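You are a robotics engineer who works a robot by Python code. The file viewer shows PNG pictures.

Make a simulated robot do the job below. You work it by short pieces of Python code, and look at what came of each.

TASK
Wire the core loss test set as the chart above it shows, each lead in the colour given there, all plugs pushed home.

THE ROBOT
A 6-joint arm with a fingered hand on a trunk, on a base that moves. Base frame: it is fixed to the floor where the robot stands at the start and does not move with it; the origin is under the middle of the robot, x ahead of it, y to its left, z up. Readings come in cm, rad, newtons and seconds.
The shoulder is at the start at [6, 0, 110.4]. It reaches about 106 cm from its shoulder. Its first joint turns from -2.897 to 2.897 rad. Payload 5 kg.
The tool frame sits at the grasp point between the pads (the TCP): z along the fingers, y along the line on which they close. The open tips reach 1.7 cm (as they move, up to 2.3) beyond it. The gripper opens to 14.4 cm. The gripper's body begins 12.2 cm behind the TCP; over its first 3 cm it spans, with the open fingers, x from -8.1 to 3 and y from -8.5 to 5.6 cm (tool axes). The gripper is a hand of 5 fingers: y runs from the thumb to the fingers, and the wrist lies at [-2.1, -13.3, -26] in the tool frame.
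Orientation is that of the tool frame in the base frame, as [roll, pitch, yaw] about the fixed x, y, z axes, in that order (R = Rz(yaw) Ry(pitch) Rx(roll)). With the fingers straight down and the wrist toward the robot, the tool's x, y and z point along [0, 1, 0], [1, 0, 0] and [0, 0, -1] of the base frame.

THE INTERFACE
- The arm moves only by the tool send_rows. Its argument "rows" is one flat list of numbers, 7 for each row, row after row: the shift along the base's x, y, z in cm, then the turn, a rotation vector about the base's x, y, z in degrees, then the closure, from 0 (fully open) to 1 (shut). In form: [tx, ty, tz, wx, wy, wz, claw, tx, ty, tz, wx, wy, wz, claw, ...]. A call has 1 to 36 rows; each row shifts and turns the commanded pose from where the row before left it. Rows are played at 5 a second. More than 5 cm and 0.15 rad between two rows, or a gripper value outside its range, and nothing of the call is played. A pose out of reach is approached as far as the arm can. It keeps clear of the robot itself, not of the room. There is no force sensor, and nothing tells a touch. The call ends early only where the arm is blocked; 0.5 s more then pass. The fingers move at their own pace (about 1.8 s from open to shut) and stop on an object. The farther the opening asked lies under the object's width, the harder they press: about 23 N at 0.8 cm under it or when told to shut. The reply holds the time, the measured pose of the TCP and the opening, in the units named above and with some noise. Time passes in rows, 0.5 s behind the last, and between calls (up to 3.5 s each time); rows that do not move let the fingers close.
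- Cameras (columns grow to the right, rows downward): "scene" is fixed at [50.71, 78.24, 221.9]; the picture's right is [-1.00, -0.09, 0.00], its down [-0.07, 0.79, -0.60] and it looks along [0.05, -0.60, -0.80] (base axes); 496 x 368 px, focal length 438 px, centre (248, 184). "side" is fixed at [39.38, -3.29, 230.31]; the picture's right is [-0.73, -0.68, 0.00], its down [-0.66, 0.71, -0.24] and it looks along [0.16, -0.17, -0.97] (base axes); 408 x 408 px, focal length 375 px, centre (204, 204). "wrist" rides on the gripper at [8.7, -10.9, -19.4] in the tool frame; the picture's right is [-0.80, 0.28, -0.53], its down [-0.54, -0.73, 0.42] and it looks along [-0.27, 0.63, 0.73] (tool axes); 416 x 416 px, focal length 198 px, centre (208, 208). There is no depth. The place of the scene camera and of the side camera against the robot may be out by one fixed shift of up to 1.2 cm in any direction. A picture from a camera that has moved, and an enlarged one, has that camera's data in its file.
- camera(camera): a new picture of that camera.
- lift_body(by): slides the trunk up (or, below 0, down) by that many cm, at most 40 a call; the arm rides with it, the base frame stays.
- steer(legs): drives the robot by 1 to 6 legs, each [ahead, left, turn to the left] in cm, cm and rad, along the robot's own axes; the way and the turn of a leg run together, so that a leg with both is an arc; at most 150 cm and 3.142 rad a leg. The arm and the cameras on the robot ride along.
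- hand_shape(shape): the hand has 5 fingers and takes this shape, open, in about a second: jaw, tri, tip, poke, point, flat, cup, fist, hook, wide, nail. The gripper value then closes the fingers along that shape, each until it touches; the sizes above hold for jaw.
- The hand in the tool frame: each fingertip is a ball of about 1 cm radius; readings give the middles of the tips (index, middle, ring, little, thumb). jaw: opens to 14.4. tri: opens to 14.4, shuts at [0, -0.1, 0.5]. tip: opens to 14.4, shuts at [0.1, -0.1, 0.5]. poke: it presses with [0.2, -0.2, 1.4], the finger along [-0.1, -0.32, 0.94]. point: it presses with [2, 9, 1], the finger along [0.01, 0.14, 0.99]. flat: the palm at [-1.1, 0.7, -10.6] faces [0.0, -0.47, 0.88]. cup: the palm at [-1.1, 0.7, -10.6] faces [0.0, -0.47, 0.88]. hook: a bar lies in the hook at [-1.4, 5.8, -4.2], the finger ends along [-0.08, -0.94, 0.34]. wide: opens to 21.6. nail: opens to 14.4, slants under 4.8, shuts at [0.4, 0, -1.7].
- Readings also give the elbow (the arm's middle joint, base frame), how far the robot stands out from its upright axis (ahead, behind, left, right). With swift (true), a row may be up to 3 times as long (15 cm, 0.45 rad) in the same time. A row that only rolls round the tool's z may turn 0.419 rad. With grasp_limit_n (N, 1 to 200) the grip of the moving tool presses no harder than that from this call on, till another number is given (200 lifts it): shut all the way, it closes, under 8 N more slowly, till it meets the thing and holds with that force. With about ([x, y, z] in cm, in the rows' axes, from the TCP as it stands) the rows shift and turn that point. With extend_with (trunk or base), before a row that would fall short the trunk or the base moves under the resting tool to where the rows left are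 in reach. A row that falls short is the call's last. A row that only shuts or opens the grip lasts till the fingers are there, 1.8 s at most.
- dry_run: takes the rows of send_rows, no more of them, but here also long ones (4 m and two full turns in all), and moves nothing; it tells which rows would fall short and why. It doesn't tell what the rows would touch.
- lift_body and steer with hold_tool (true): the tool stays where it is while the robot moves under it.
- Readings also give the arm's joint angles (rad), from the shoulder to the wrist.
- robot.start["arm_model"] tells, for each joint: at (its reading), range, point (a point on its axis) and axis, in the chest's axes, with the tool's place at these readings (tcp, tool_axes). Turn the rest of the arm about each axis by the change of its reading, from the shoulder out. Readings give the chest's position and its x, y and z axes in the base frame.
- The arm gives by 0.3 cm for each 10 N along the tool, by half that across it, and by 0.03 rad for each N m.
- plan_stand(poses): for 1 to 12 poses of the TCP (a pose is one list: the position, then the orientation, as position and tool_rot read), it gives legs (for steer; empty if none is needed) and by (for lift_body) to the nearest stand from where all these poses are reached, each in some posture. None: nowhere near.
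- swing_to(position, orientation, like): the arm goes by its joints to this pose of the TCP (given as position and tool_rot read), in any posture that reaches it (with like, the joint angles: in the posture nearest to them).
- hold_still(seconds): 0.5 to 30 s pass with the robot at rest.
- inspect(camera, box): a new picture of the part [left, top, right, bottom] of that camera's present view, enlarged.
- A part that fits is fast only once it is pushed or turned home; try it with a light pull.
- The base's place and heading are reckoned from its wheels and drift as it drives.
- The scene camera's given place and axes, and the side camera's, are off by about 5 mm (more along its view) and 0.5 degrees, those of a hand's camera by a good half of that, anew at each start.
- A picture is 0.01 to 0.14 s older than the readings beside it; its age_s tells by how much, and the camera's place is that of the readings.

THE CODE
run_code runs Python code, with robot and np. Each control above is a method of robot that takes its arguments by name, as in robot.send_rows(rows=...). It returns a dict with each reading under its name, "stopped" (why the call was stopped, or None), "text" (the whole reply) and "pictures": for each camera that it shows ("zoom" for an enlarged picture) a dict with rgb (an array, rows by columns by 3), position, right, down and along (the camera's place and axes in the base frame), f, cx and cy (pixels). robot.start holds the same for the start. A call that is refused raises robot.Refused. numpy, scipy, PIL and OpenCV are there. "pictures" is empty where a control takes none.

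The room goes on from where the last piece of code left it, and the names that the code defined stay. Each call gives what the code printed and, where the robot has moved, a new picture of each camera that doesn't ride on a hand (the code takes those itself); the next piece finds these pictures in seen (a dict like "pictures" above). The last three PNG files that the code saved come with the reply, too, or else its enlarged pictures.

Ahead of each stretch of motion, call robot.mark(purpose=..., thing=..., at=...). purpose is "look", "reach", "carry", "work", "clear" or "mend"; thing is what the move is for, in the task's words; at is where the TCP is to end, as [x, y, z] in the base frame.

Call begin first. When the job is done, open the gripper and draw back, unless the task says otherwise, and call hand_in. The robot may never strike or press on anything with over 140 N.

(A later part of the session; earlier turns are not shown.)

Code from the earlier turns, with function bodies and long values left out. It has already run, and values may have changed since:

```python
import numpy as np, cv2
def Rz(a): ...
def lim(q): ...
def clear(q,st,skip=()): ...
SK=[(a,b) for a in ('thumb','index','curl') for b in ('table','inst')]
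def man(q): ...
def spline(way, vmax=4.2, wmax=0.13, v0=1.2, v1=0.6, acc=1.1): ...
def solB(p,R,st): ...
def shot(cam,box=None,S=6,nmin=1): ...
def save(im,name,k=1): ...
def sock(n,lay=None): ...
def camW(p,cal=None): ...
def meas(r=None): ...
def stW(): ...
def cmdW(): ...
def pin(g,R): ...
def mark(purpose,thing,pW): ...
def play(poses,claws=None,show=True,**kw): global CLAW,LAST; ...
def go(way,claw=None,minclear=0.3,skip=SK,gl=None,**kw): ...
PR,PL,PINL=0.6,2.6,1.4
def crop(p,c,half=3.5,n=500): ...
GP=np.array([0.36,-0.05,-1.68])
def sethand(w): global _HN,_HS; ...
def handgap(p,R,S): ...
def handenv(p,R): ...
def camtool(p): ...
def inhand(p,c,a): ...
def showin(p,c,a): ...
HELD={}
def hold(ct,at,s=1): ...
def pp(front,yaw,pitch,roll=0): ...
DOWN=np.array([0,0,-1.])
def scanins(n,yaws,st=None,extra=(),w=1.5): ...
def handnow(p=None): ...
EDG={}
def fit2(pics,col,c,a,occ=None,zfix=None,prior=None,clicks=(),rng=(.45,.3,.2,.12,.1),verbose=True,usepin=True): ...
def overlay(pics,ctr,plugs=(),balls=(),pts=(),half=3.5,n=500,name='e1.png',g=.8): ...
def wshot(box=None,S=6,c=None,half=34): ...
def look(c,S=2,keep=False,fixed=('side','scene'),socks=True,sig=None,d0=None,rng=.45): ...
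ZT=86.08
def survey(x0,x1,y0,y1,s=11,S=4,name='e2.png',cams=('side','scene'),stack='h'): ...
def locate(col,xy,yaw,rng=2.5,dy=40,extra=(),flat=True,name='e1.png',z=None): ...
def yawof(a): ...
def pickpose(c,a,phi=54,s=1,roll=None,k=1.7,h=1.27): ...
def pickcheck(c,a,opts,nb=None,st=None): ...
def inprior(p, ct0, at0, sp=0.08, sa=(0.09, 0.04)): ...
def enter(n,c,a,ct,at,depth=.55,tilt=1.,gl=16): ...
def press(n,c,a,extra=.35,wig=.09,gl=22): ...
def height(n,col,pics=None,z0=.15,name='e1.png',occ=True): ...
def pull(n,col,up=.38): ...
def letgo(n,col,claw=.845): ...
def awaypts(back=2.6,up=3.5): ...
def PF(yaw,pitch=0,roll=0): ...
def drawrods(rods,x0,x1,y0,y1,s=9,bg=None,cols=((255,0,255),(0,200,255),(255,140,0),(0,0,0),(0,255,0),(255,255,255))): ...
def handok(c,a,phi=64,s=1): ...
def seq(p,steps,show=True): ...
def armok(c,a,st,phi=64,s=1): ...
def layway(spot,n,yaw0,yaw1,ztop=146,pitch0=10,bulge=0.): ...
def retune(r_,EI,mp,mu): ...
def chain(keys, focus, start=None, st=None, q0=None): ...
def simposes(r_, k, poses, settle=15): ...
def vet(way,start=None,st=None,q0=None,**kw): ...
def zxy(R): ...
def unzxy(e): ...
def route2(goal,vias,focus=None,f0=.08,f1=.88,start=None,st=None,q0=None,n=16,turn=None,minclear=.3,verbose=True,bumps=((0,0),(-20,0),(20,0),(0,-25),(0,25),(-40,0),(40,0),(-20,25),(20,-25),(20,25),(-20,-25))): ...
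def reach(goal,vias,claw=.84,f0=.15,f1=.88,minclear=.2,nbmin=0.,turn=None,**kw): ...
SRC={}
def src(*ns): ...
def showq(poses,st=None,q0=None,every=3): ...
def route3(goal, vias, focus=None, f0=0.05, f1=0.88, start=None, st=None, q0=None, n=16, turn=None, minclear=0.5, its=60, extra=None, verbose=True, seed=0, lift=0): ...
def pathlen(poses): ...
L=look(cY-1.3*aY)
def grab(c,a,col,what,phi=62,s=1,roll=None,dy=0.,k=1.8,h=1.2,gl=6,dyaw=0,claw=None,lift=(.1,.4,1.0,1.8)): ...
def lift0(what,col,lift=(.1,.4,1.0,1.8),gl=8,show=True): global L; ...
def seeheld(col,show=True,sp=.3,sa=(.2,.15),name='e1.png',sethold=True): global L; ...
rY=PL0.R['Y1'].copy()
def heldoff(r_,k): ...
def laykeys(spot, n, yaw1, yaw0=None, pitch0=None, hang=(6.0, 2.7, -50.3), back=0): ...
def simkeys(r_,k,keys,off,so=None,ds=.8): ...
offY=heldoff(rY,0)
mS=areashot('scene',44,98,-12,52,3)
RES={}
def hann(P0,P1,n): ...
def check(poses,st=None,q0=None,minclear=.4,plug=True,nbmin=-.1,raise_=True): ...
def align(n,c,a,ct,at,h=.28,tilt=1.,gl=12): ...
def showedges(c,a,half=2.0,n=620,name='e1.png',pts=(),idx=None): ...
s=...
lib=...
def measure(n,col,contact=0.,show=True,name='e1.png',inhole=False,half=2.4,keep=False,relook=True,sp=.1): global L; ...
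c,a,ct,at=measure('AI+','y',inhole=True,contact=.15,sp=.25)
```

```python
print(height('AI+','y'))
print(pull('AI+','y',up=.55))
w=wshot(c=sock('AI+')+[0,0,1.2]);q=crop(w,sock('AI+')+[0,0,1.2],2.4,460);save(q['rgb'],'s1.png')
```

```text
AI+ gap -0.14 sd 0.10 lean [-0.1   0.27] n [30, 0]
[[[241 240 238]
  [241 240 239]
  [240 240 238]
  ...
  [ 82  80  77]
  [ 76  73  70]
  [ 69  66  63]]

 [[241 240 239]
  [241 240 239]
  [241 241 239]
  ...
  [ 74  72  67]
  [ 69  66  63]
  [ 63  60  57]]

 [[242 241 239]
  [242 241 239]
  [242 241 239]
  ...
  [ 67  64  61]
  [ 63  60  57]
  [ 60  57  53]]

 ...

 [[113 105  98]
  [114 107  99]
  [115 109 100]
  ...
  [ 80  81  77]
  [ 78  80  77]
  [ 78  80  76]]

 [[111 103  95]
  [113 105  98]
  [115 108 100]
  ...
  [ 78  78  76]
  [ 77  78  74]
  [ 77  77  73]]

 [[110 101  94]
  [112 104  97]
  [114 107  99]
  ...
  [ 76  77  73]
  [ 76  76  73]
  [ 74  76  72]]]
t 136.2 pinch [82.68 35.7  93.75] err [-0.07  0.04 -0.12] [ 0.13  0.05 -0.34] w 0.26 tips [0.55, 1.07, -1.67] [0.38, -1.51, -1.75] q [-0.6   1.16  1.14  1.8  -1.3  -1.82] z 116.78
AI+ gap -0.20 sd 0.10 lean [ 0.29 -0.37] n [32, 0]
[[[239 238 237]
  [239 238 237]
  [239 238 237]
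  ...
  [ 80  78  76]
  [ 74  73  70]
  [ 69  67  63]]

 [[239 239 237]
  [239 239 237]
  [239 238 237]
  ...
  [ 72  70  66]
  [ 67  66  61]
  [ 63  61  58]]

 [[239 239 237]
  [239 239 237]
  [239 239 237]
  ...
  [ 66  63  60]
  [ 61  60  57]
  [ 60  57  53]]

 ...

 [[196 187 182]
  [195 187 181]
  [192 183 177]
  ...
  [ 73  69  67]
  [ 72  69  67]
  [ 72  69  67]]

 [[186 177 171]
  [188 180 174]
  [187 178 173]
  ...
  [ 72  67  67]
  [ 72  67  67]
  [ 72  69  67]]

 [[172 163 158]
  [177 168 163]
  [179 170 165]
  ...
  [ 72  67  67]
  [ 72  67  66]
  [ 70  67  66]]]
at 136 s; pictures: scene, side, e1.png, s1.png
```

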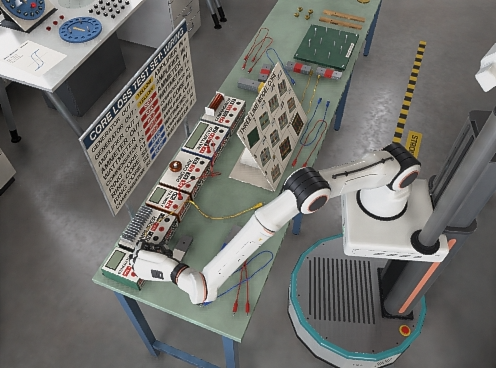

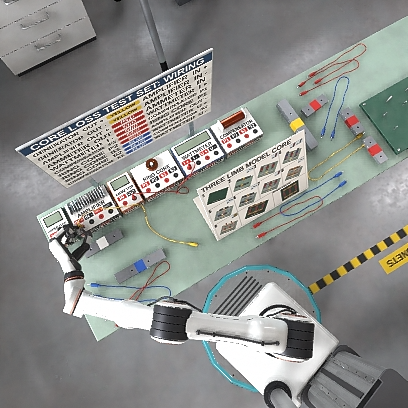

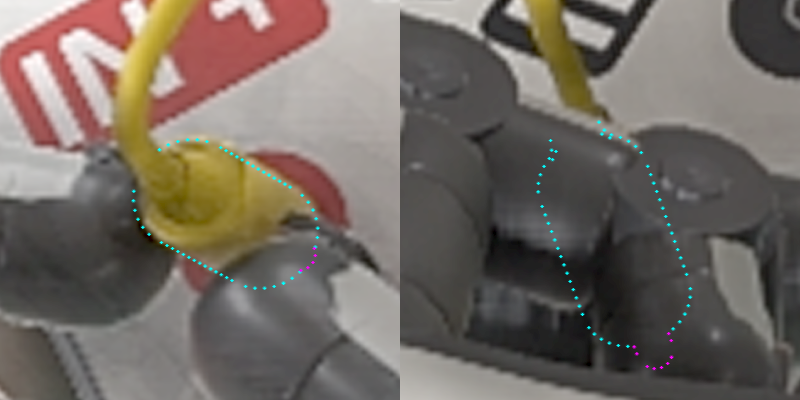

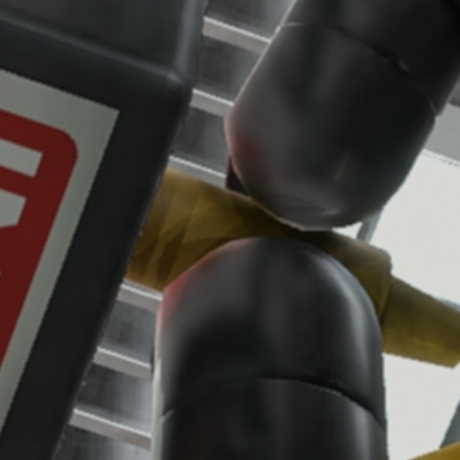

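```python
P=survey(44,90,-12,52,s=10,cams=('scene','side'),stack='h')
c2,a2=locate('y',np.array([55.,3.]),-150,rng=3)
print(handok(c2,a2),armok(c2,a2,stW()))
for phi in (56,60,64):pickcheck(c2,a2,[(1,phi)])
```

```text
plug c [56.41  0.96 86.68] yaw -129.2 pitch -0.2 n [77, 13] inl 90 tip sd [0.02 0.01 0.03] ang sd [0.35 0.52]
(-1.4, 'cam-card') lim 0.56 man 10 clear -1.4 cam-card
1 56 hand 0.9 cam-card curl 1.18 q [ 0.08  1.01  1.36 -2.27 -2.    1.66] lim 0.60 man 9 clear 0.9 cam-card 
1 60 hand -0.2 cam-card curl 1.56 q [ 0.1   0.97  1.42 -2.29 -1.92  1.57] lim 0.58 man 9 clear -0.2 cam-card 
1 64 hand -1.4 cam-card curl 1.93 q [ 0.11  0.92  1.47 -2.3  -1.84  1.48] lim 0.56 man 10 clear -1.4 cam-card
at 136 s; pictures: e2.png, e1.png
```

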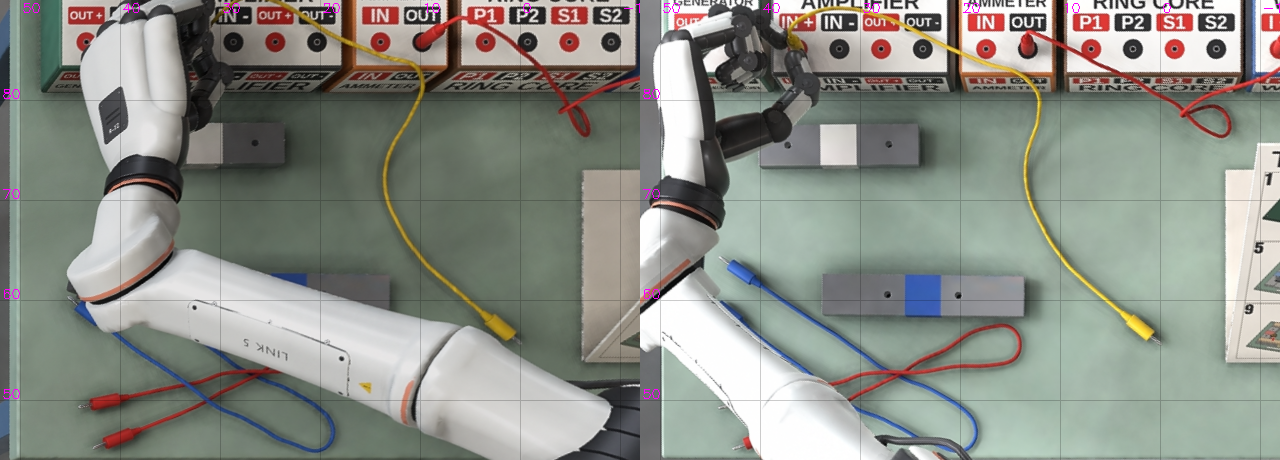

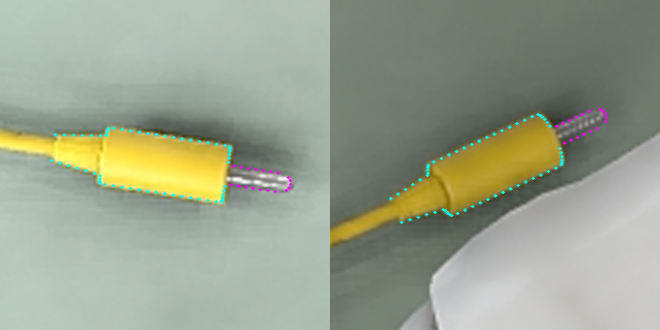

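```python
sethand(2.2)
for phi in (52,55):
    for roll in (-2.5,0,2):
        for dyaw in (0,4):
            g_,R_=pickpose(c2,Rz(np.radians(dyaw))@a2,phi,1,roll,k=1.8,h=1.2);P_=pin(g_,R_);q=solB(*P_,stW());e=handenv(*P_)
            print(phi,roll,dyaw,'cam',e['cam'],'curl',e['curl'],'lim %.2f man %.0f'%(lim(q),man(q)),clear(q,stW(),SK))
```

```text
52 -2.5 0 cam (2.1, 'card') curl (0.61, 'table') lim 0.63 man 8 (np.float64(2.043939815527836), 'curl', 'bl')
52 -2.5 4 cam (3.09, 'card') curl (0.61, 'table') lim 0.59 man 8 (np.float64(1.8056009110356532), 'curl', 'bl')
52 0 0 cam (2.62, 'card') curl (0.62, 'table') lim 0.58 man 9 (np.float64(2.0101850032247417), 'curl', 'bl')
52 0 4 cam (3.55, 'card') curl (0.62, 'table') lim 0.55 man 9 (np.float64(1.7723122260658863), 'curl', 'bl')
52 2 0 cam (3.07, 'card') curl (0.57, 'table') lim 0.54 man 9 (np.float64(1.989656872081575), 'curl', 'bl')
52 2 4 cam (3.96, 'card') curl (0.57, 'table') lim 0.51 man 9 (np.float64(1.7354430712958107), 'palm', 'bl')
55 -2.5 0 cam (1.24, 'card') curl (1.01, 'table') lim 0.60 man 9 (np.float64(1.2353221974351656), 'cam', 'card')
55 -2.5 4 cam (2.17, 'card') curl (1.01, 'table') lim 0.57 man 9 (np.float64(1.9389388208634775), 'curl', 'bl')
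55 0 0 cam (1.79, 'card') curl (1.01, 'table') lim 0.56 man 9 (np.float64(1.792760860738666), 'cam', 'card')
55 0 4 cam (2.67, 'card') curl (1.01, 'table') lim 0.53 man 9 (np.float64(1.8785132676031249), 'curl', 'bl')
55 2 0 cam (2.25, 'card') curl (0.99, 'table') lim 0.53 man 9 (np.float64(2.066413815846778), 'curl', 'bl')
55 2 4 cam (3.09, 'card') curl (0.99, 'table') lim 0.49 man 9 (np.float64(1.8357048654085677), 'curl', 'bl')
at 136 s; pictures: none, as the robot has not moved
```

```python
g_,R_=pickpose(c2,Rz(np.radians(2))@a2,54,1,-1,k=1.8,h=1.2);g_[:2]=(c2-1.8*a2)[:2];goal=pin(g_+[0,0,2.6],R_)
sethand(2.2)
way=route3(goal,awaypts()+[[71,29,102],[60,7,96]],f0=.16,f1=.88,its=100,minclear=1.5,turn=1)
poses=spline([cmdW()]+way);i=check(poses,plug=False,raise_=False,nbmin=0)
showq(poses,every=3)
```

```text
turn 105 [ 14. -14. -10.   7. -12.  -2.  -0. -12. -11.] cost 42.7 n 30 lim 0.39 man 7.5 jump 0.33 clear (np.float64(2.3), 'cam', 'card', 29) q [ 0.06  0.97  1.36 -2.27 -2.06  1.73]
n 30 lim 0.39 man 7.5 jump 0.33 clear 2.3 cam-card@29 seated 10.9 plug 9.0
0 [82.1 36.9 94.9] [128.  -3.  72.] [-0.62  1.16  1.11  1.83 -1.31 -1.85] man 8.6 3.2 cam-table
3 [ 76.9  35.  100.4] [136.  -8.  66.] [-0.63  0.8   1.6   1.6  -1.17 -1.6 ] man 10.3 10.0 cam-table
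6 [ 74.   32.3 101.5] [151. -16.  54.] [-0.5   0.53  2.01  0.92 -0.9  -1.08] man 9.0 12.1 thumb-wh
9 [ 71.6  29.8 101.9] [165. -22.  42.] [-0.25  0.4   2.18 -0.03 -0.8  -0.37] man 8.3 12.3 thumb-wh
12 [ 69.7  27.2 102. ] [178. -24.  29.] [-0.02  0.41  2.09 -0.92 -0.93  0.39] man 8.8 11.3 fore-card
15 [ 67.8  23.9 101.5] [-170.  -20.   14.] [ 0.09  0.51  1.84 -1.49 -1.2   0.98] man 11.0 6.6 fore-card
18 [ 65.6  19.5 100.7] [-161.   -9.   -0.] [ 0.09  0.6   1.6  -1.86 -1.46  1.44] man 10.8 10.0 cam-card
21 [63.2 14.1 99.1] [-150.    1.  -16.] [ 0.05  0.72  1.41 -2.06 -1.77  1.75] man 9.6 9.4 cam-card
24 [60.6  8.1 96.6] [-133.    0.  -31.] [ 0.03  0.89  1.27 -2.09 -2.16  1.89] man 8.0 7.3 cam-card
27 [58.2  3.6 92. ] [-127.   -1.  -36.] [ 0.04  0.96  1.33 -2.22 -2.13  1.79] man 8.4 3.6 cam-card
29 [57.5  2.4 89.9] [-127.   -1.  -36.] [ 0.06  0.97  1.36 -2.27 -2.06  1.73] man 8.8 2.3 cam-card
at 136 s; pictures: none, as the robot has not moved
```

```python
letgo('AI+','y')
mark('reach','second plug of the yellow lead',pin(g_,R_)[0]);go(way,claw=.845,minclear=1.5,v0=.8)
_=height('AI+','y')
L=look(c2-1.3*a2);c1,a1=fit2(L,'y',c2,a2,occ=handnow(L[0]),zfix=ZT+.6)
overlay(L,c1-1.3*a1,[(c1,a1)],half=4,n=400,name='e2.png')
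```

```text
n 31 lim 0.39 clear (np.float64(2.3), 'cam', 'card', 30)
t 145.6 pinch [57.66  2.1  89.57] err [ 0.11 -0.26 -0.31] [-0.17 -0.16  0.03] w 2.36 tips [0.35, 2.2, -1.59] [0.39, -2.24, -1.75] q [ 0.06  0.97  1.37 -2.27 -2.05  1.72] z 116.83
AI+ gap 0.06 sd 0.02 lean [ 0.06 -1.29] n [56, 56]
plug c [56.4   1.21 86.69] yaw -129.8 pitch 0.5 n [52, 0, 2] inl 47 tip sd [0.02 0.01 0.03] ang sd [0.35 0.54]
at 146 s; pictures: scene, side, e1.png, e2.png
```

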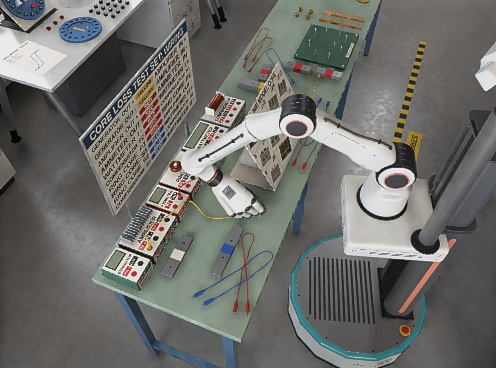

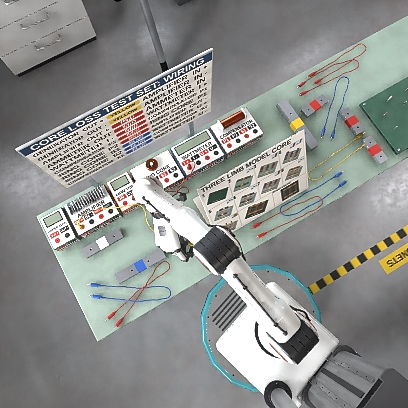

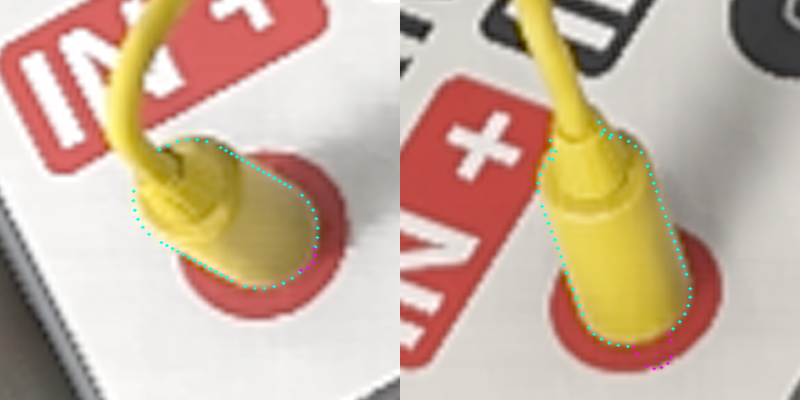

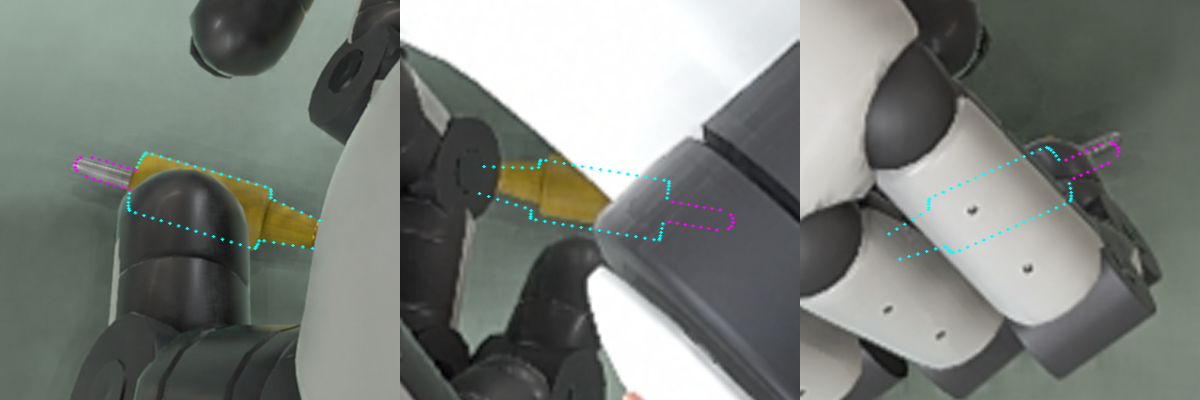

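```python
w0=grab(c1,a1,'y','second plug of the yellow lead',54,1,-1,dy=0,h=1.17,dyaw=2)
print('width',w0)
if w0>.3: c,a=lift0('second plug of the yellow lead','y')
_=height('MO','r');_=height('WI+','r');_=height('AI+','y');overlay(L,c-.6*a,[(c,a)],half=3.5,n=420)
None
```

```text
clear (np.float64(1.8), 'curl', 'bl', 2) lim 0.58
t 148.0 pinch [57.54  2.48 87.24] err [-0.02 -0.12 -0.02] [-0.17 -0.05  0.09] w 0.48 tips [0.47, 1.05, -1.62] [0.35, -1.58, -1.83] q [ 0.06  1.02  1.35 -2.29 -2.01  1.7 ] z 116.83
width 0.48
t 149.2 pinch [57.59  2.56 88.88] err [ 0.03 -0.04 -0.18] [-0.12 -0.08  0.21] w 0.38 tips [0.62, 1.18, -1.56] [0.35, -1.58, -1.83] q [ 0.06  0.99  1.36 -2.27 -2.04  1.72] z 116.83
plug c [56.57  0.95 88.42] yaw -124.3 pitch -1.5 n [58, 0, 36] inl 85 tip sd [0.01 0.01 0.03] ang sd [0.47 0.8 ]
in hand: front [ 1.53 -0.29 -0.05] phi 55.5 side -3.5 grip at -1.89 offset [-0.39 -0.13  0.56]
MO gap -0.01 sd 0.03 lean [-0.17 -0.53] n [23, 53]
WI+ gap 0.08 sd 0.12 lean [-0.24 -0.5 ] n [22, 0]
AI+ gap 0.06 sd 0.02 lean [ 0.02 -1.14] n [56, 56]
at 149 s; pictures: scene, side, e1.png
```

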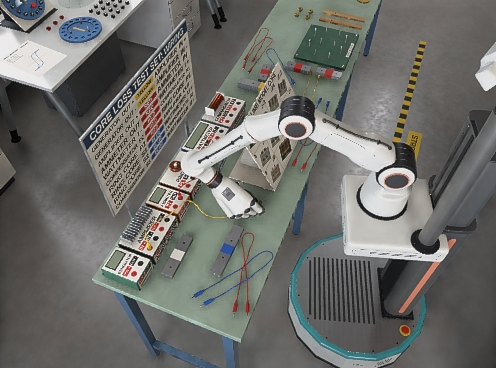

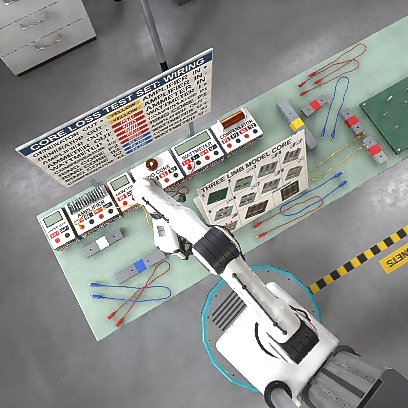

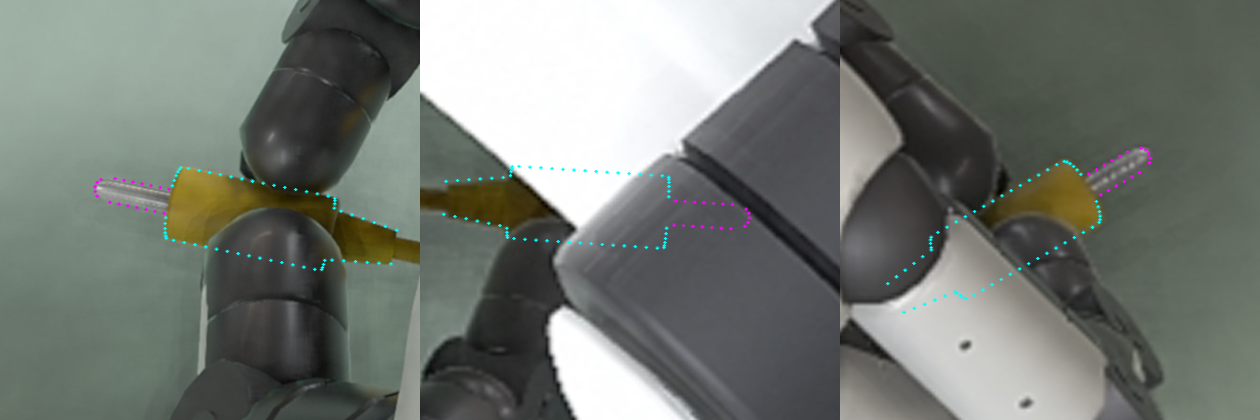

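```python
o=[]
for spot in ((51.5,0),(53,-1)):
    r2=retune(rY,EI=900,mp=45,mu=.35);r2=simkeys(r2,0,laykeys(spot,'AI+',128),offY,sock('AI+'));print(r2.say(1));o.append(r2)
save(drawrods(o,44,98,-12,52,9,bg=P[0]),'s1.png')
scanins('G+',[125,135,145,160],w=1.)
```

```text
plug [51.7  5.1 86.6] yaw -145 pitch -1 apex [76.9 13.6 89.1]
plug [53.   4.  86.6] yaw -143 pitch -1 apex [77.9 13.4 89.1]
125 lim 0.49 man 3 clear 6.0 palm-inst arm 15.1 nb 7.9 thumb
135 lim 0.87 man 6 clear 5.8 palm-inst arm 15.4 nb 7.1 thumb
145 lim 0.99 man 6 clear 5.7 palm-inst arm 15.6 nb 6.2 thumb
160 lim 1.10 man 5 clear 5.8 palm-inst arm 15.2 nb 5.0 thumb
at 149 s; pictures: s1.png
```

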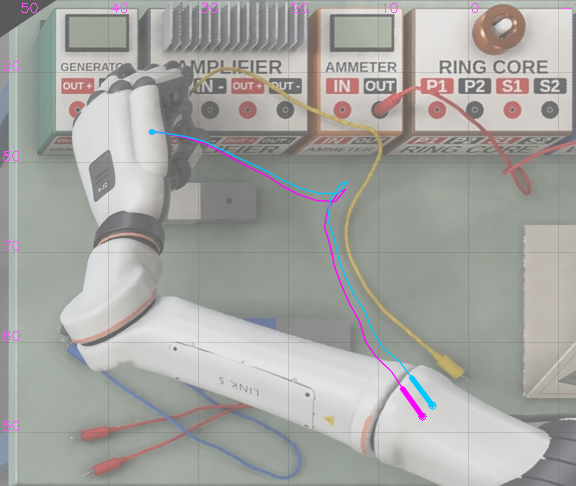

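```python
def simwith(r_,k,poses,every=2,skipn=4):
    # drives plug k along tool poses; reports the least gap between cord and hand
    r_=r_.copy();c,a=r_.plug(k);p,R=cmdW();F=R@HELD['F'];cN=p+R@HELD['ct'];F0=r_.frame(k)
    y0=yawof(a);off=PF(y0).T@F0 if abs(a[2])<.5 else F.T@F0
    r_.move(k,[(cN,F@off)],ds=.8,settle=3);gaps=[]
    for j in list(range(every-1,len(poses)-1,every))+[len(poses)-1]:
        p,R=poses[j];r_.move(k,[(p+R@HELD['ct'],R@HELD['F']@off)],ds=.8,settle=0);X=r_.nodes()[0];X=X[skipn:] if k==0 else X[:-skipn]
        g=handgap(p,R,np.c_[X,np.full(len(X),.2)]);kk=min(g,key=g.get);gaps.append('%s %.0f'%(kk,g[kk]))
    for _ in range(15):r_.step()
    print(r_.say(k),'|',', '.join(gaps));return r_
goal=pp(sock('G+')+[0,0,2.1],140,90);sethand(.9);oo=[]
way=route3(goal,[[58,3,94],[69,11,104],[83,25,109],[87,39,103],[84.5,44.7,96.5]],focus=HELD['ct'],f0=.08,f1=.8,its=120,minclear=1.5,turn=-1)
poses=spline([cmdW()]+way,vmax=3.4);i=check(poses,raise_=False)
for r2 in o[1:]+RES['AI+',(58,3),125][1:]:oo.append(simwith(r2,1,poses))
save(drawrods(oo,60,104,0,60,8,bg=mS),'s1.png')
```

```text
turn -92 [ 13. -12.  31. -11.  10. -10. -17.  -4.  -3.] cost 45.3 n 31 lim 0.52 man 6.1 jump 0.44 clear (np.float64(2.9), 'cam', 'card', 0) q [-0.61  1.09  1.05  1.83 -0.87 -2.08]
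n 32 lim 0.53 man 6.1 jump 0.43 clear 2.9 cam-card@0 seated 6.5 plug 0.7
plug [83.3 45.2 94.2] yaw 137 pitch 89 apex [95.9 26.4 93.7] | curl 2, curl 3, curl 4, curl 6, curl 6, thumb 6, thumb 6, thumb 5, thumb 6, thumb 5, thumb 5, thumb 6, thumb 4, thumb 5, curl 6, curl 6
plug [83.3 45.3 94.2] yaw 140 pitch 88 apex [95.9 29.3 90.3] | curl 2, curl 3, curl 4, curl 6, curl 6, index 7, thumb 6, thumb 6, thumb 6, thumb 6, thumb 6, thumb 6, thumb 5, thumb 4, thumb 6, curl 6
at 149 s; pictures: s1.png
```

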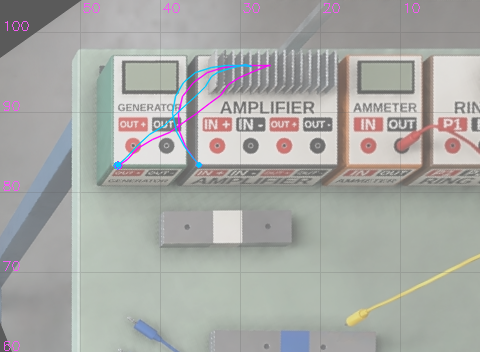

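```python
mark('carry','yellow lead to GENERATOR OUT +',poses[-1][0]);play(poses,1.0,grasp_limit_n=10)
c,a,ct,at=measure('G+','y',sp=.25)
s_=shot('scene',[80,160,240,330],4);save(s_['rgb'],'s1.png')
```

```text
t 156.7 pinch [82.97 45.87 96.11] err [ 0.08  0.08 -0.  ] [-0.03 -0.01  0.01] w 0.38 tips [0.44, 1.06, -1.63] [0.35, -1.58, -1.83] q [-0.61  1.08  1.06  1.83 -0.87 -2.09] z 116.83
sockets 4 / 4 dvW [-0.    0.25  0.02] [ 0.02 -0.05  0.17] med 0.5
n [57, 22, 0] inl 74 dw [ 0.12 -0.03 -0.02] | in hand [ 1.6  -0.28 -0.24] phi 62.9 side -2.2 moved tip [ 0.17  0.04 -0.34] | tip-sock [-0.12  0.56  0.76] sd [0.07 0.02] gap 2.15 lean [ 4.84 -5.68]
at 157 s; pictures: scene, side, e1.png, s1.png
```

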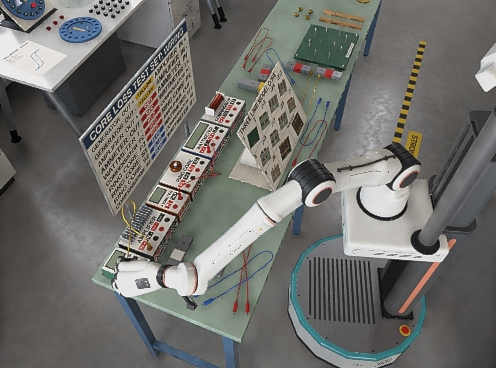

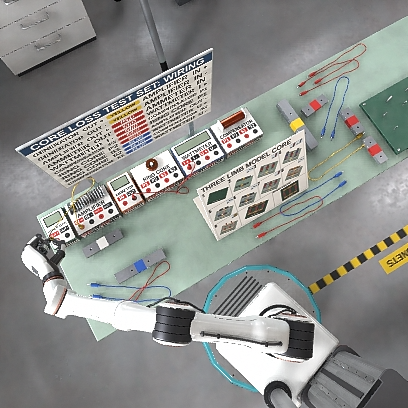

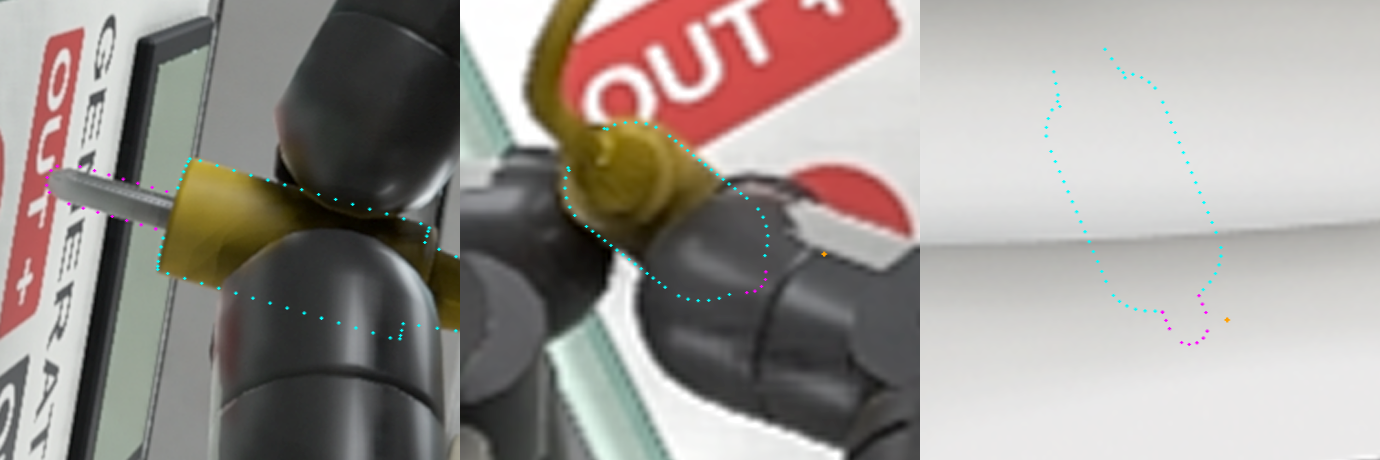

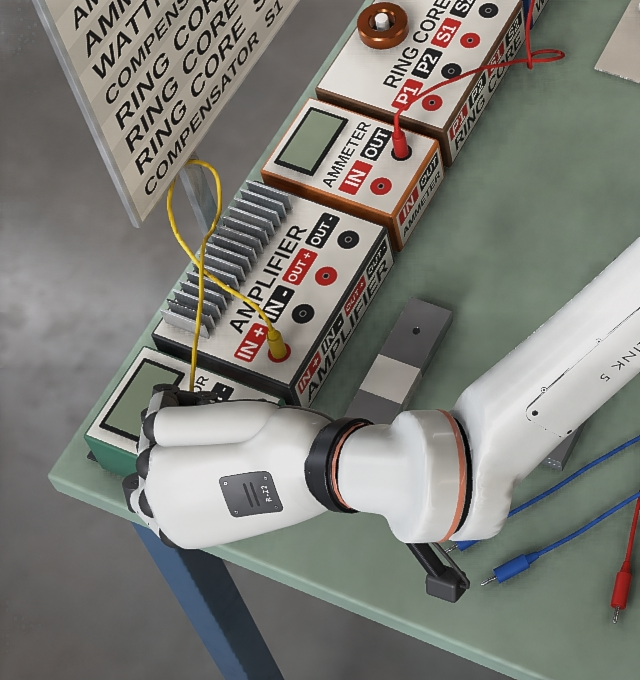

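```python
align('G+',c,a,ct,at)
c,a,ct,at=measure('G+','y')
```

```text
n 3 lim 0.92 man 6.8 jump 0.04 clear 6.4 palm-inst@2 seated 6.7 plug 9.0
t 157.8 pinch [82.59 45.71 95.56] err [-0.15  0.15 -0.01] [ 0.13  0.17 -0.15] w 0.34 tips [0.44, 1.06, -1.63] [0.35, -1.58, -1.83] q [-0.63  1.13  1.04  1.77 -0.98 -2.04] z 116.83
sockets 4 / 4 dvW [-0.09  0.26 -0.02] [ 0.16 -0.01  0.01] med 0.5
n [60, 25, 0] inl 79 dw [ 0.09 -0.01 -0.  ] | in hand [ 1.62 -0.19 -0.25] phi 63.7 side 0.8 moved tip [ 0.03  0.16 -0.03] | tip-sock [-0.07  0.13  0.22] sd [0.06 0.02] gap 1.61 lean [-1.21 -2.98]
at 158 s; pictures: scene, side, e1.png
```

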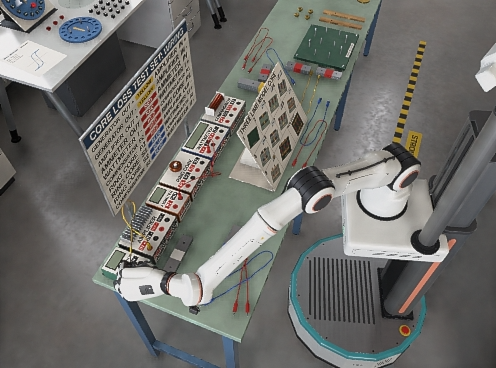

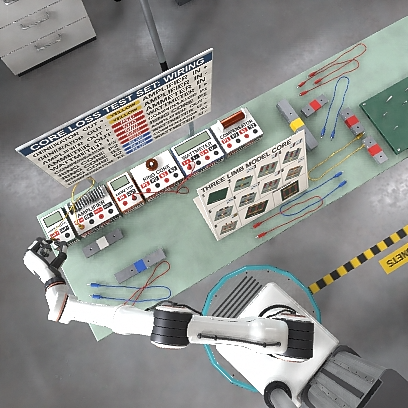

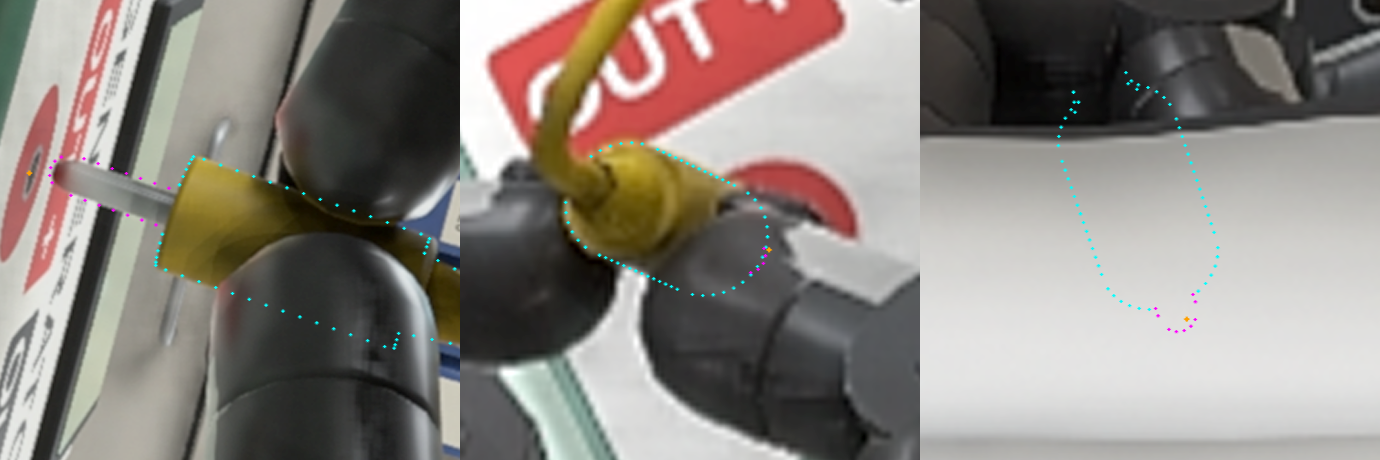

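```python
enter('G+',c,a,ct,at,gl=14)
c,a,ct,at=measure('G+','y')
```

```text
home clearance (np.float64(4.8), 'palm', 'inst', 4) lim 0.84
t 159.0 pinch [82.94 45.49 94.78] err [ 0.07 -0.1   0.01] [-0.07 -0.11 -0.03] w 0.29 tips [0.44, 1.06, -1.63] [0.25, -1.47, -1.75] q [-0.63  1.16  0.99  1.83 -0.98 -2.15] z 116.83
sockets 4 / 4 dvW [-0.02  0.12  0.03] [-0.11 -0.02  0.1 ] med 0.5
n [57, 29, 0] inl 78 dw [ 0.14 -0.01 -0.  ] | in hand [ 1.6  -0.14 -0.32] phi 66.8 side 2.0 moved tip [ 0.01  0.08 -0.15] | tip-sock [ 0.08  0.02 -0.39] sd [0.07 0.02] gap 1.01 lean [ 1.5  -2.61]
at 159 s; pictures: scene, side, e1.png
```

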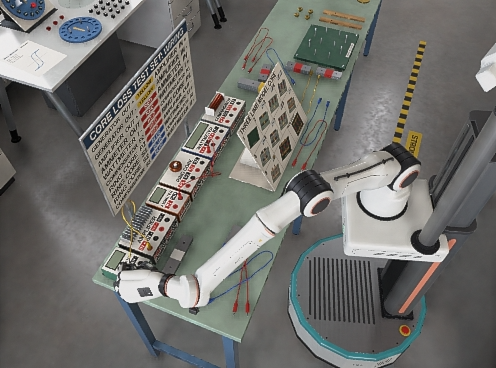

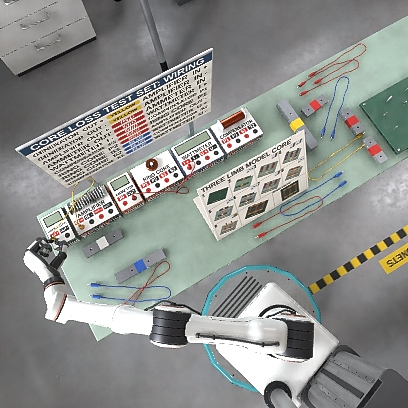

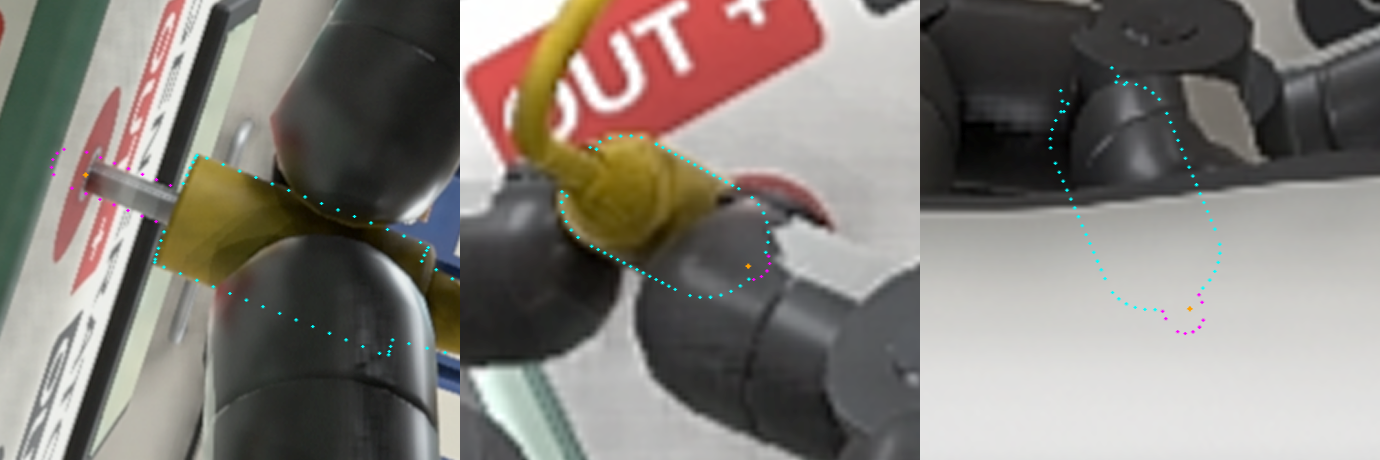

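```python
hold(ct,at,1)
c,a,ct,at=measure('G+','y',inhole=True,relook=False,show=False)
press('G+',c,a,extra=.45)
hold(ct,at,1)
c,a,ct,at=measure('G+','y',inhole=True,contact=.2,sp=.25)
def seat(n,col,name='s1.png',half=2.2):
    so=sock(n);w=wshot(c=so+[0,0,1.2]);w['dv']=L[0].get('dv',np.zeros(6));overlay([w],so+[0,0,1.2],[(so,DOWN)],pts=[so],half=half,n=460,name=name)
seat('AI+','y')
```

```text
n [38, 28, 0] inl 60 dw [ 0.06 -0.   -0.  ] | in hand [ 1.62 -0.14 -0.3 ] phi 68.7 side 0.9 moved tip [ 0.04 -0.02 -0.02] | tip-sock [-0.05  0.04 -0.42] sd [0.03 0.02] gap 0.98 lean [ 3.62 -2.98]
shift [-0.17  0.13] down 1.37
t 160.9 pinch [82.27 45.95 93.33] err [-0.43  0.23 -0.07] [-0.05 -0.12  0.14] w 0.01 tips [0.54, 0.53, -1.88] [0.14, -1.3, -1.78] q [-0.64  1.19  0.97  1.82 -0.99 -2.12] z 116.81
sockets 1 / 1 dvW [ 0.06  0.19 -0.19] [0.01 0.   0.1 ] med 0.2
n [1, 50, 0] inl 51 dw [-0.03 -0.14  0.01] | in hand [ 0.39 -0.02 -0.68] phi 69.2 side -6.8 moved tip [-1.24 -0.07 -0.39] | tip-sock [-0.1  -0.05 -0.73] sd [0.04 0.02] gap 0.65 lean [8.92 2.57]
at 161 s; pictures: scene, side, e1.png, s1.png
```

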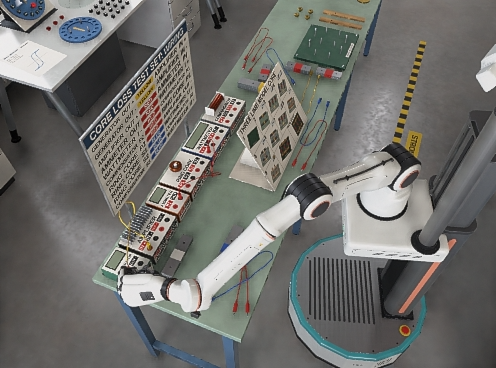

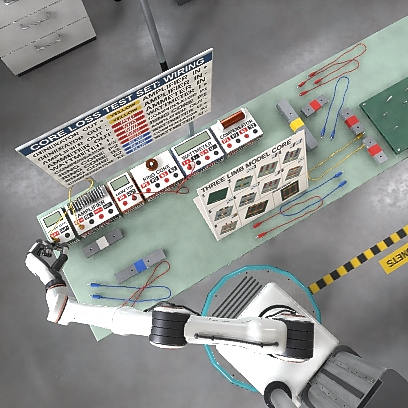

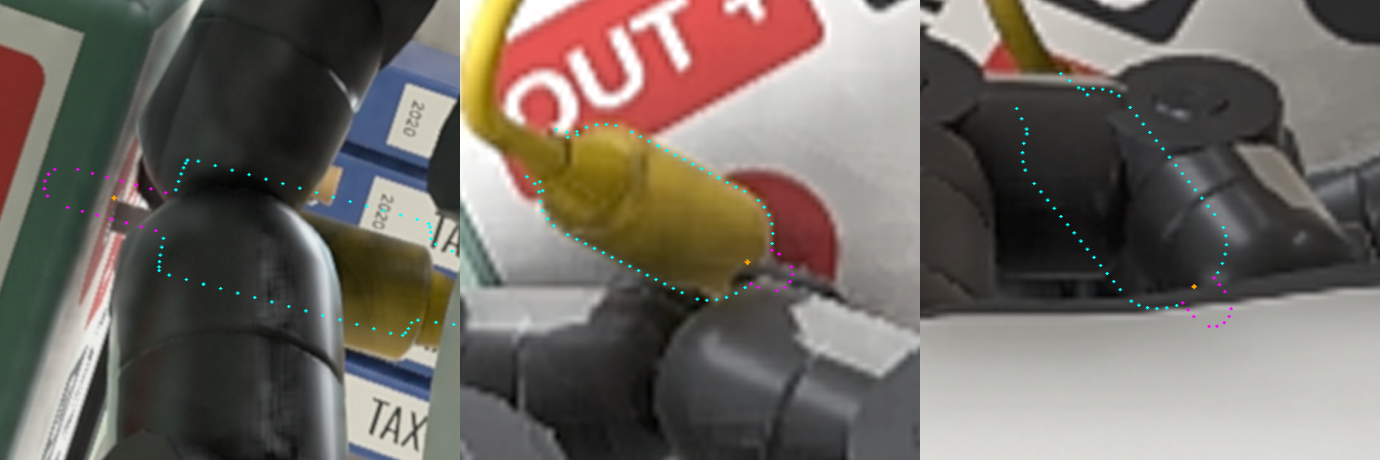

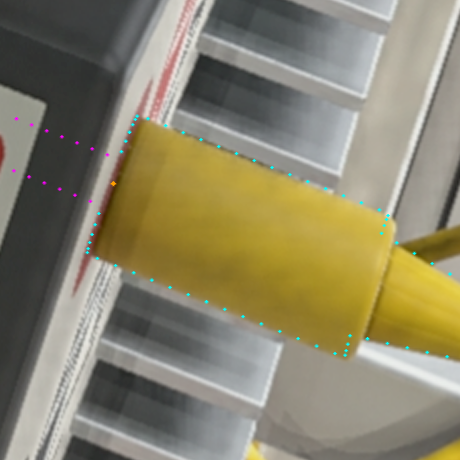

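```python
so=sock('G+');L=look(so+[0,0,2.],sig=[.3,.3,.3])
t,R=camtool(L[0]);print('tool by cam',t+R@GP,'meas',meas()[0]+meas()[1]@GP,'cmd',cmdW()[0]+cmdW()[1]@GP)
pr=lambda c,a:(c+a*(c[2]-so[2])-so)[:2]/.05
c=so+[0.1,0,.8];a=np.array([-.15,0,-1.]);a/=np.linalg.norm(a)
oc=handnow(L[0]);oc[:,3]-=.1
c,a=fit2(L,'y',c,a,occ=oc,prior=pr,usepin=False,wfree=(.1,.2));print('gap',c[2]-so[2],'lean',np.degrees(-a[:2]),EDG['dw']);showin(L[0],c,a)
overlay(L,c-1.*a,[(c,a)],pts=[so],half=2.8,n=460)
```

```text
sockets 1 / 1 dvW [ 0.07  0.21 -0.19] [0.01 0.01 0.01] med 0.0
tool by cam [82.78 45.94 93.22] meas [82.27 45.95 93.33] cmd [82.7  45.72 93.41]
plug c [83.44 45.26 92.8 ] yaw -163.9 pitch 80.3 n [14, 50, 0] inl 58 tip sd [0.05 0.03 0.07] ang sd [0.59 1.  ]
gap 0.6787791603531019 lean [9.26 2.67] [-0.04  0.16  0.01]
in hand: front [ 0.28 -0.24 -0.52] phi 69.4 side -7.1 grip at -0.35 offset [-0.41 -0.15  1.04]
at 161 s; pictures: e1.png
```

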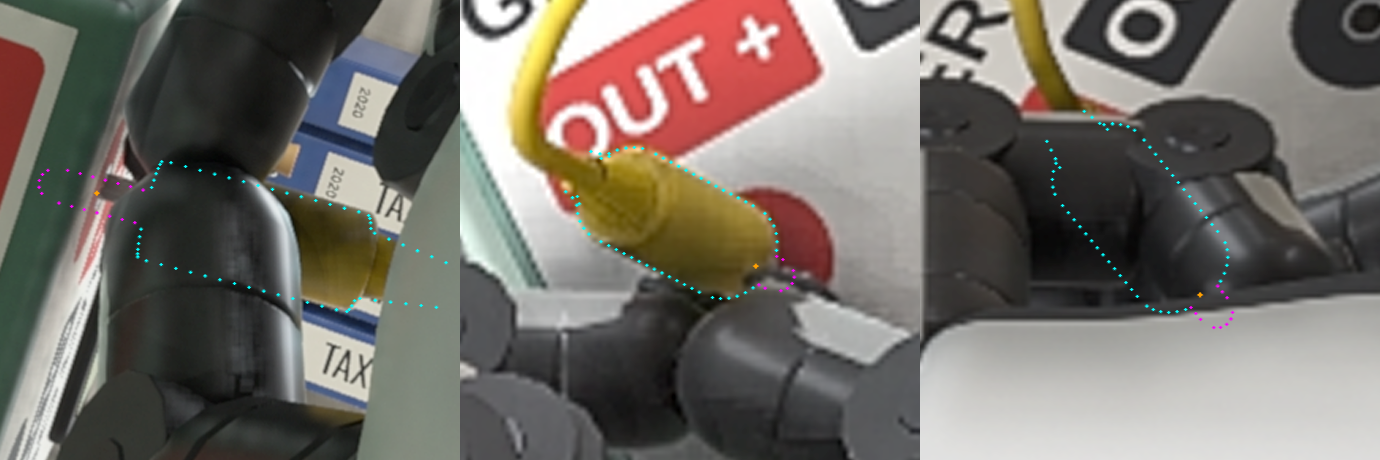

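```python
ct,at=inhand(L[0],c,a);pc,Rc=cmdW();d=Rc@(ct-1.85*at-(GP+[0,-.1,.1]));print(d)
P_=[(pc,Rc)]*2+[(pc+[0,0,.1],Rc)]*2+[(pc+[d[0]*.3,d[1]*.3,d[2]*.6],Rc),(pc+d*[.7,.7,1],Rc),(pc+d,Rc)]
sethand(2.3);check(P_,plug=False,minclear=.1)
mark('mend','yellow plug in GENERATOR OUT +',P_[-1][0]);play(P_,.835,grasp_limit_n=6)
def standing(n,col,c,a,sig=.2,show=True):
    global L
    so=sock(n);L=look(c-1.*a,sig=[sig]*3);pr=lambda c,a:(c+a*(c[2]-so[2])-so)[:2]/.05;oc=handnow(L[0]);oc[:,3]-=.1
    c,a=fit2(L,col,c,a,occ=oc,prior=pr,usepin=False,wfree=(.06,.2),verbose=False);print('n',[len(o[0]) for o in EDG['obs']],'gap %.2f'%(c[2]-so[2]),'lean',np.degrees(-a[:2]),'dw',EDG['dw']);ct,at=showin(L[0],c,a)
    if show:overlay(L,c-1.*a,[(c,a)],pts=[so],half=2.8,n=460)
    return c,a,ct,at
c,a,ct,at=standing('G+','y',c,a)
```

```text
[ 1.   -0.62  1.43]
n 7 lim 0.85 man 6.7 jump 0.01 clear 4.8 palm-inst@0 seated 5.6 plug 9.0
t 163.2 pinch [83.56 45.03 94.76] err [-0.15 -0.08 -0.07] [-0.16  0.03 -0.11] w 2.44 tips [0.48, 2.23, -1.62] [0.27, -2.39, -1.82] q [-0.62  1.16  0.99  1.82 -0.97 -2.15] z 116.67
sockets 4 / 4 dvW [-0.14  0.09 -0.03] [-0.09  0.03  0.01] med 0.3
n [55, 42, 0] gap 0.68 lean [ 5.35 -3.16] dw [ 0.39 -0.07 -0.05]
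in hand: front [ 2.36 -0.32 -1.27] phi 70.1 side -0.1 grip at -2.02 offset [ 0.1  -0.27 -0.28]
at 163 s; pictures: scene, side, e1.png
```

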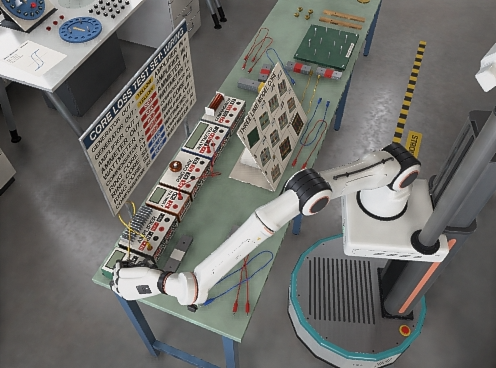

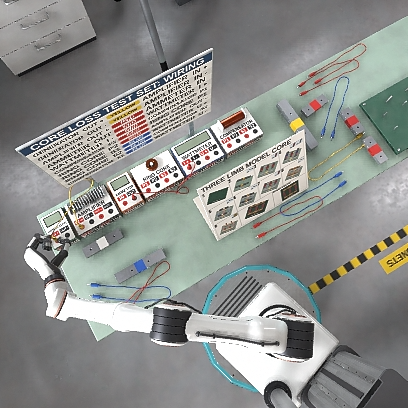

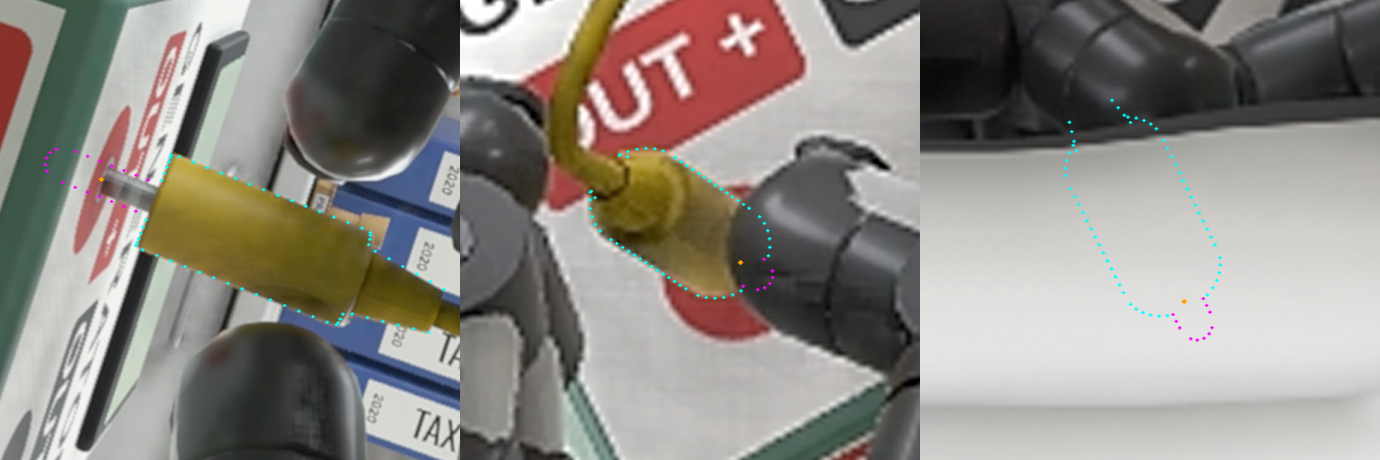

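```python
def scaletest(n,col,c0=None,a0=DOWN):
    so=sock(n);c0=so if c0 is None else c0;w=wshot(c=c0+[0,0,1.3]);w['dv']=L[0]['full']['dv'].copy();oc=handnow(w)
    c_,a_=fit2([w],col,c0,a0,occ=oc,usepin=False,verbose=False,prior=lambda c,a:(a-a0)/.01);e=c0-camW(w)['position'];D=np.linalg.norm(e);e/=D;dd=(c_-c0)@e
    print(n,'dist %.1f depth err %.2f (%.2f%%)'%(D,dd,100*dd/D),'lateral',c_-c0-dd*e,'n',EDG['n'],EDG['inl']);return w,c_,a_
w1,c_,a_=scaletest('G+','y',c,a);showedges(c_,a_,half=2.6,name='s1.png',pts=[sock('G+')])
w2,c_,a_=scaletest('AI+','y');showedges(c_,a_,half=2.6,name='s2.png',pts=[sock('AI+')])
w3,c_,a_=scaletest('MO','r')
print(L[0]['full']['obs'].keys(),L[0]['full']['dv'],camW(w1)['position'])
```

```text
G+ dist 22.5 depth err -0.74 (-3.29%) lateral [-0.   -0.   -0.02] n 52 50
AI+ dist 26.4 depth err -1.19 (-4.53%) lateral [-0.    0.   -0.02] n 60 55
MO dist 42.7 depth err 0.00 (0.00%) lateral [0. 0. 0.] n 0 0
dict_keys(['G+', 'G-', 'AI-', 'AO+']) [-0.1   0.12 -0.03 -0.    0.    0.  ] [61.42 49.48 95.33]
at 163 s; pictures: s1.png, s2.png
```

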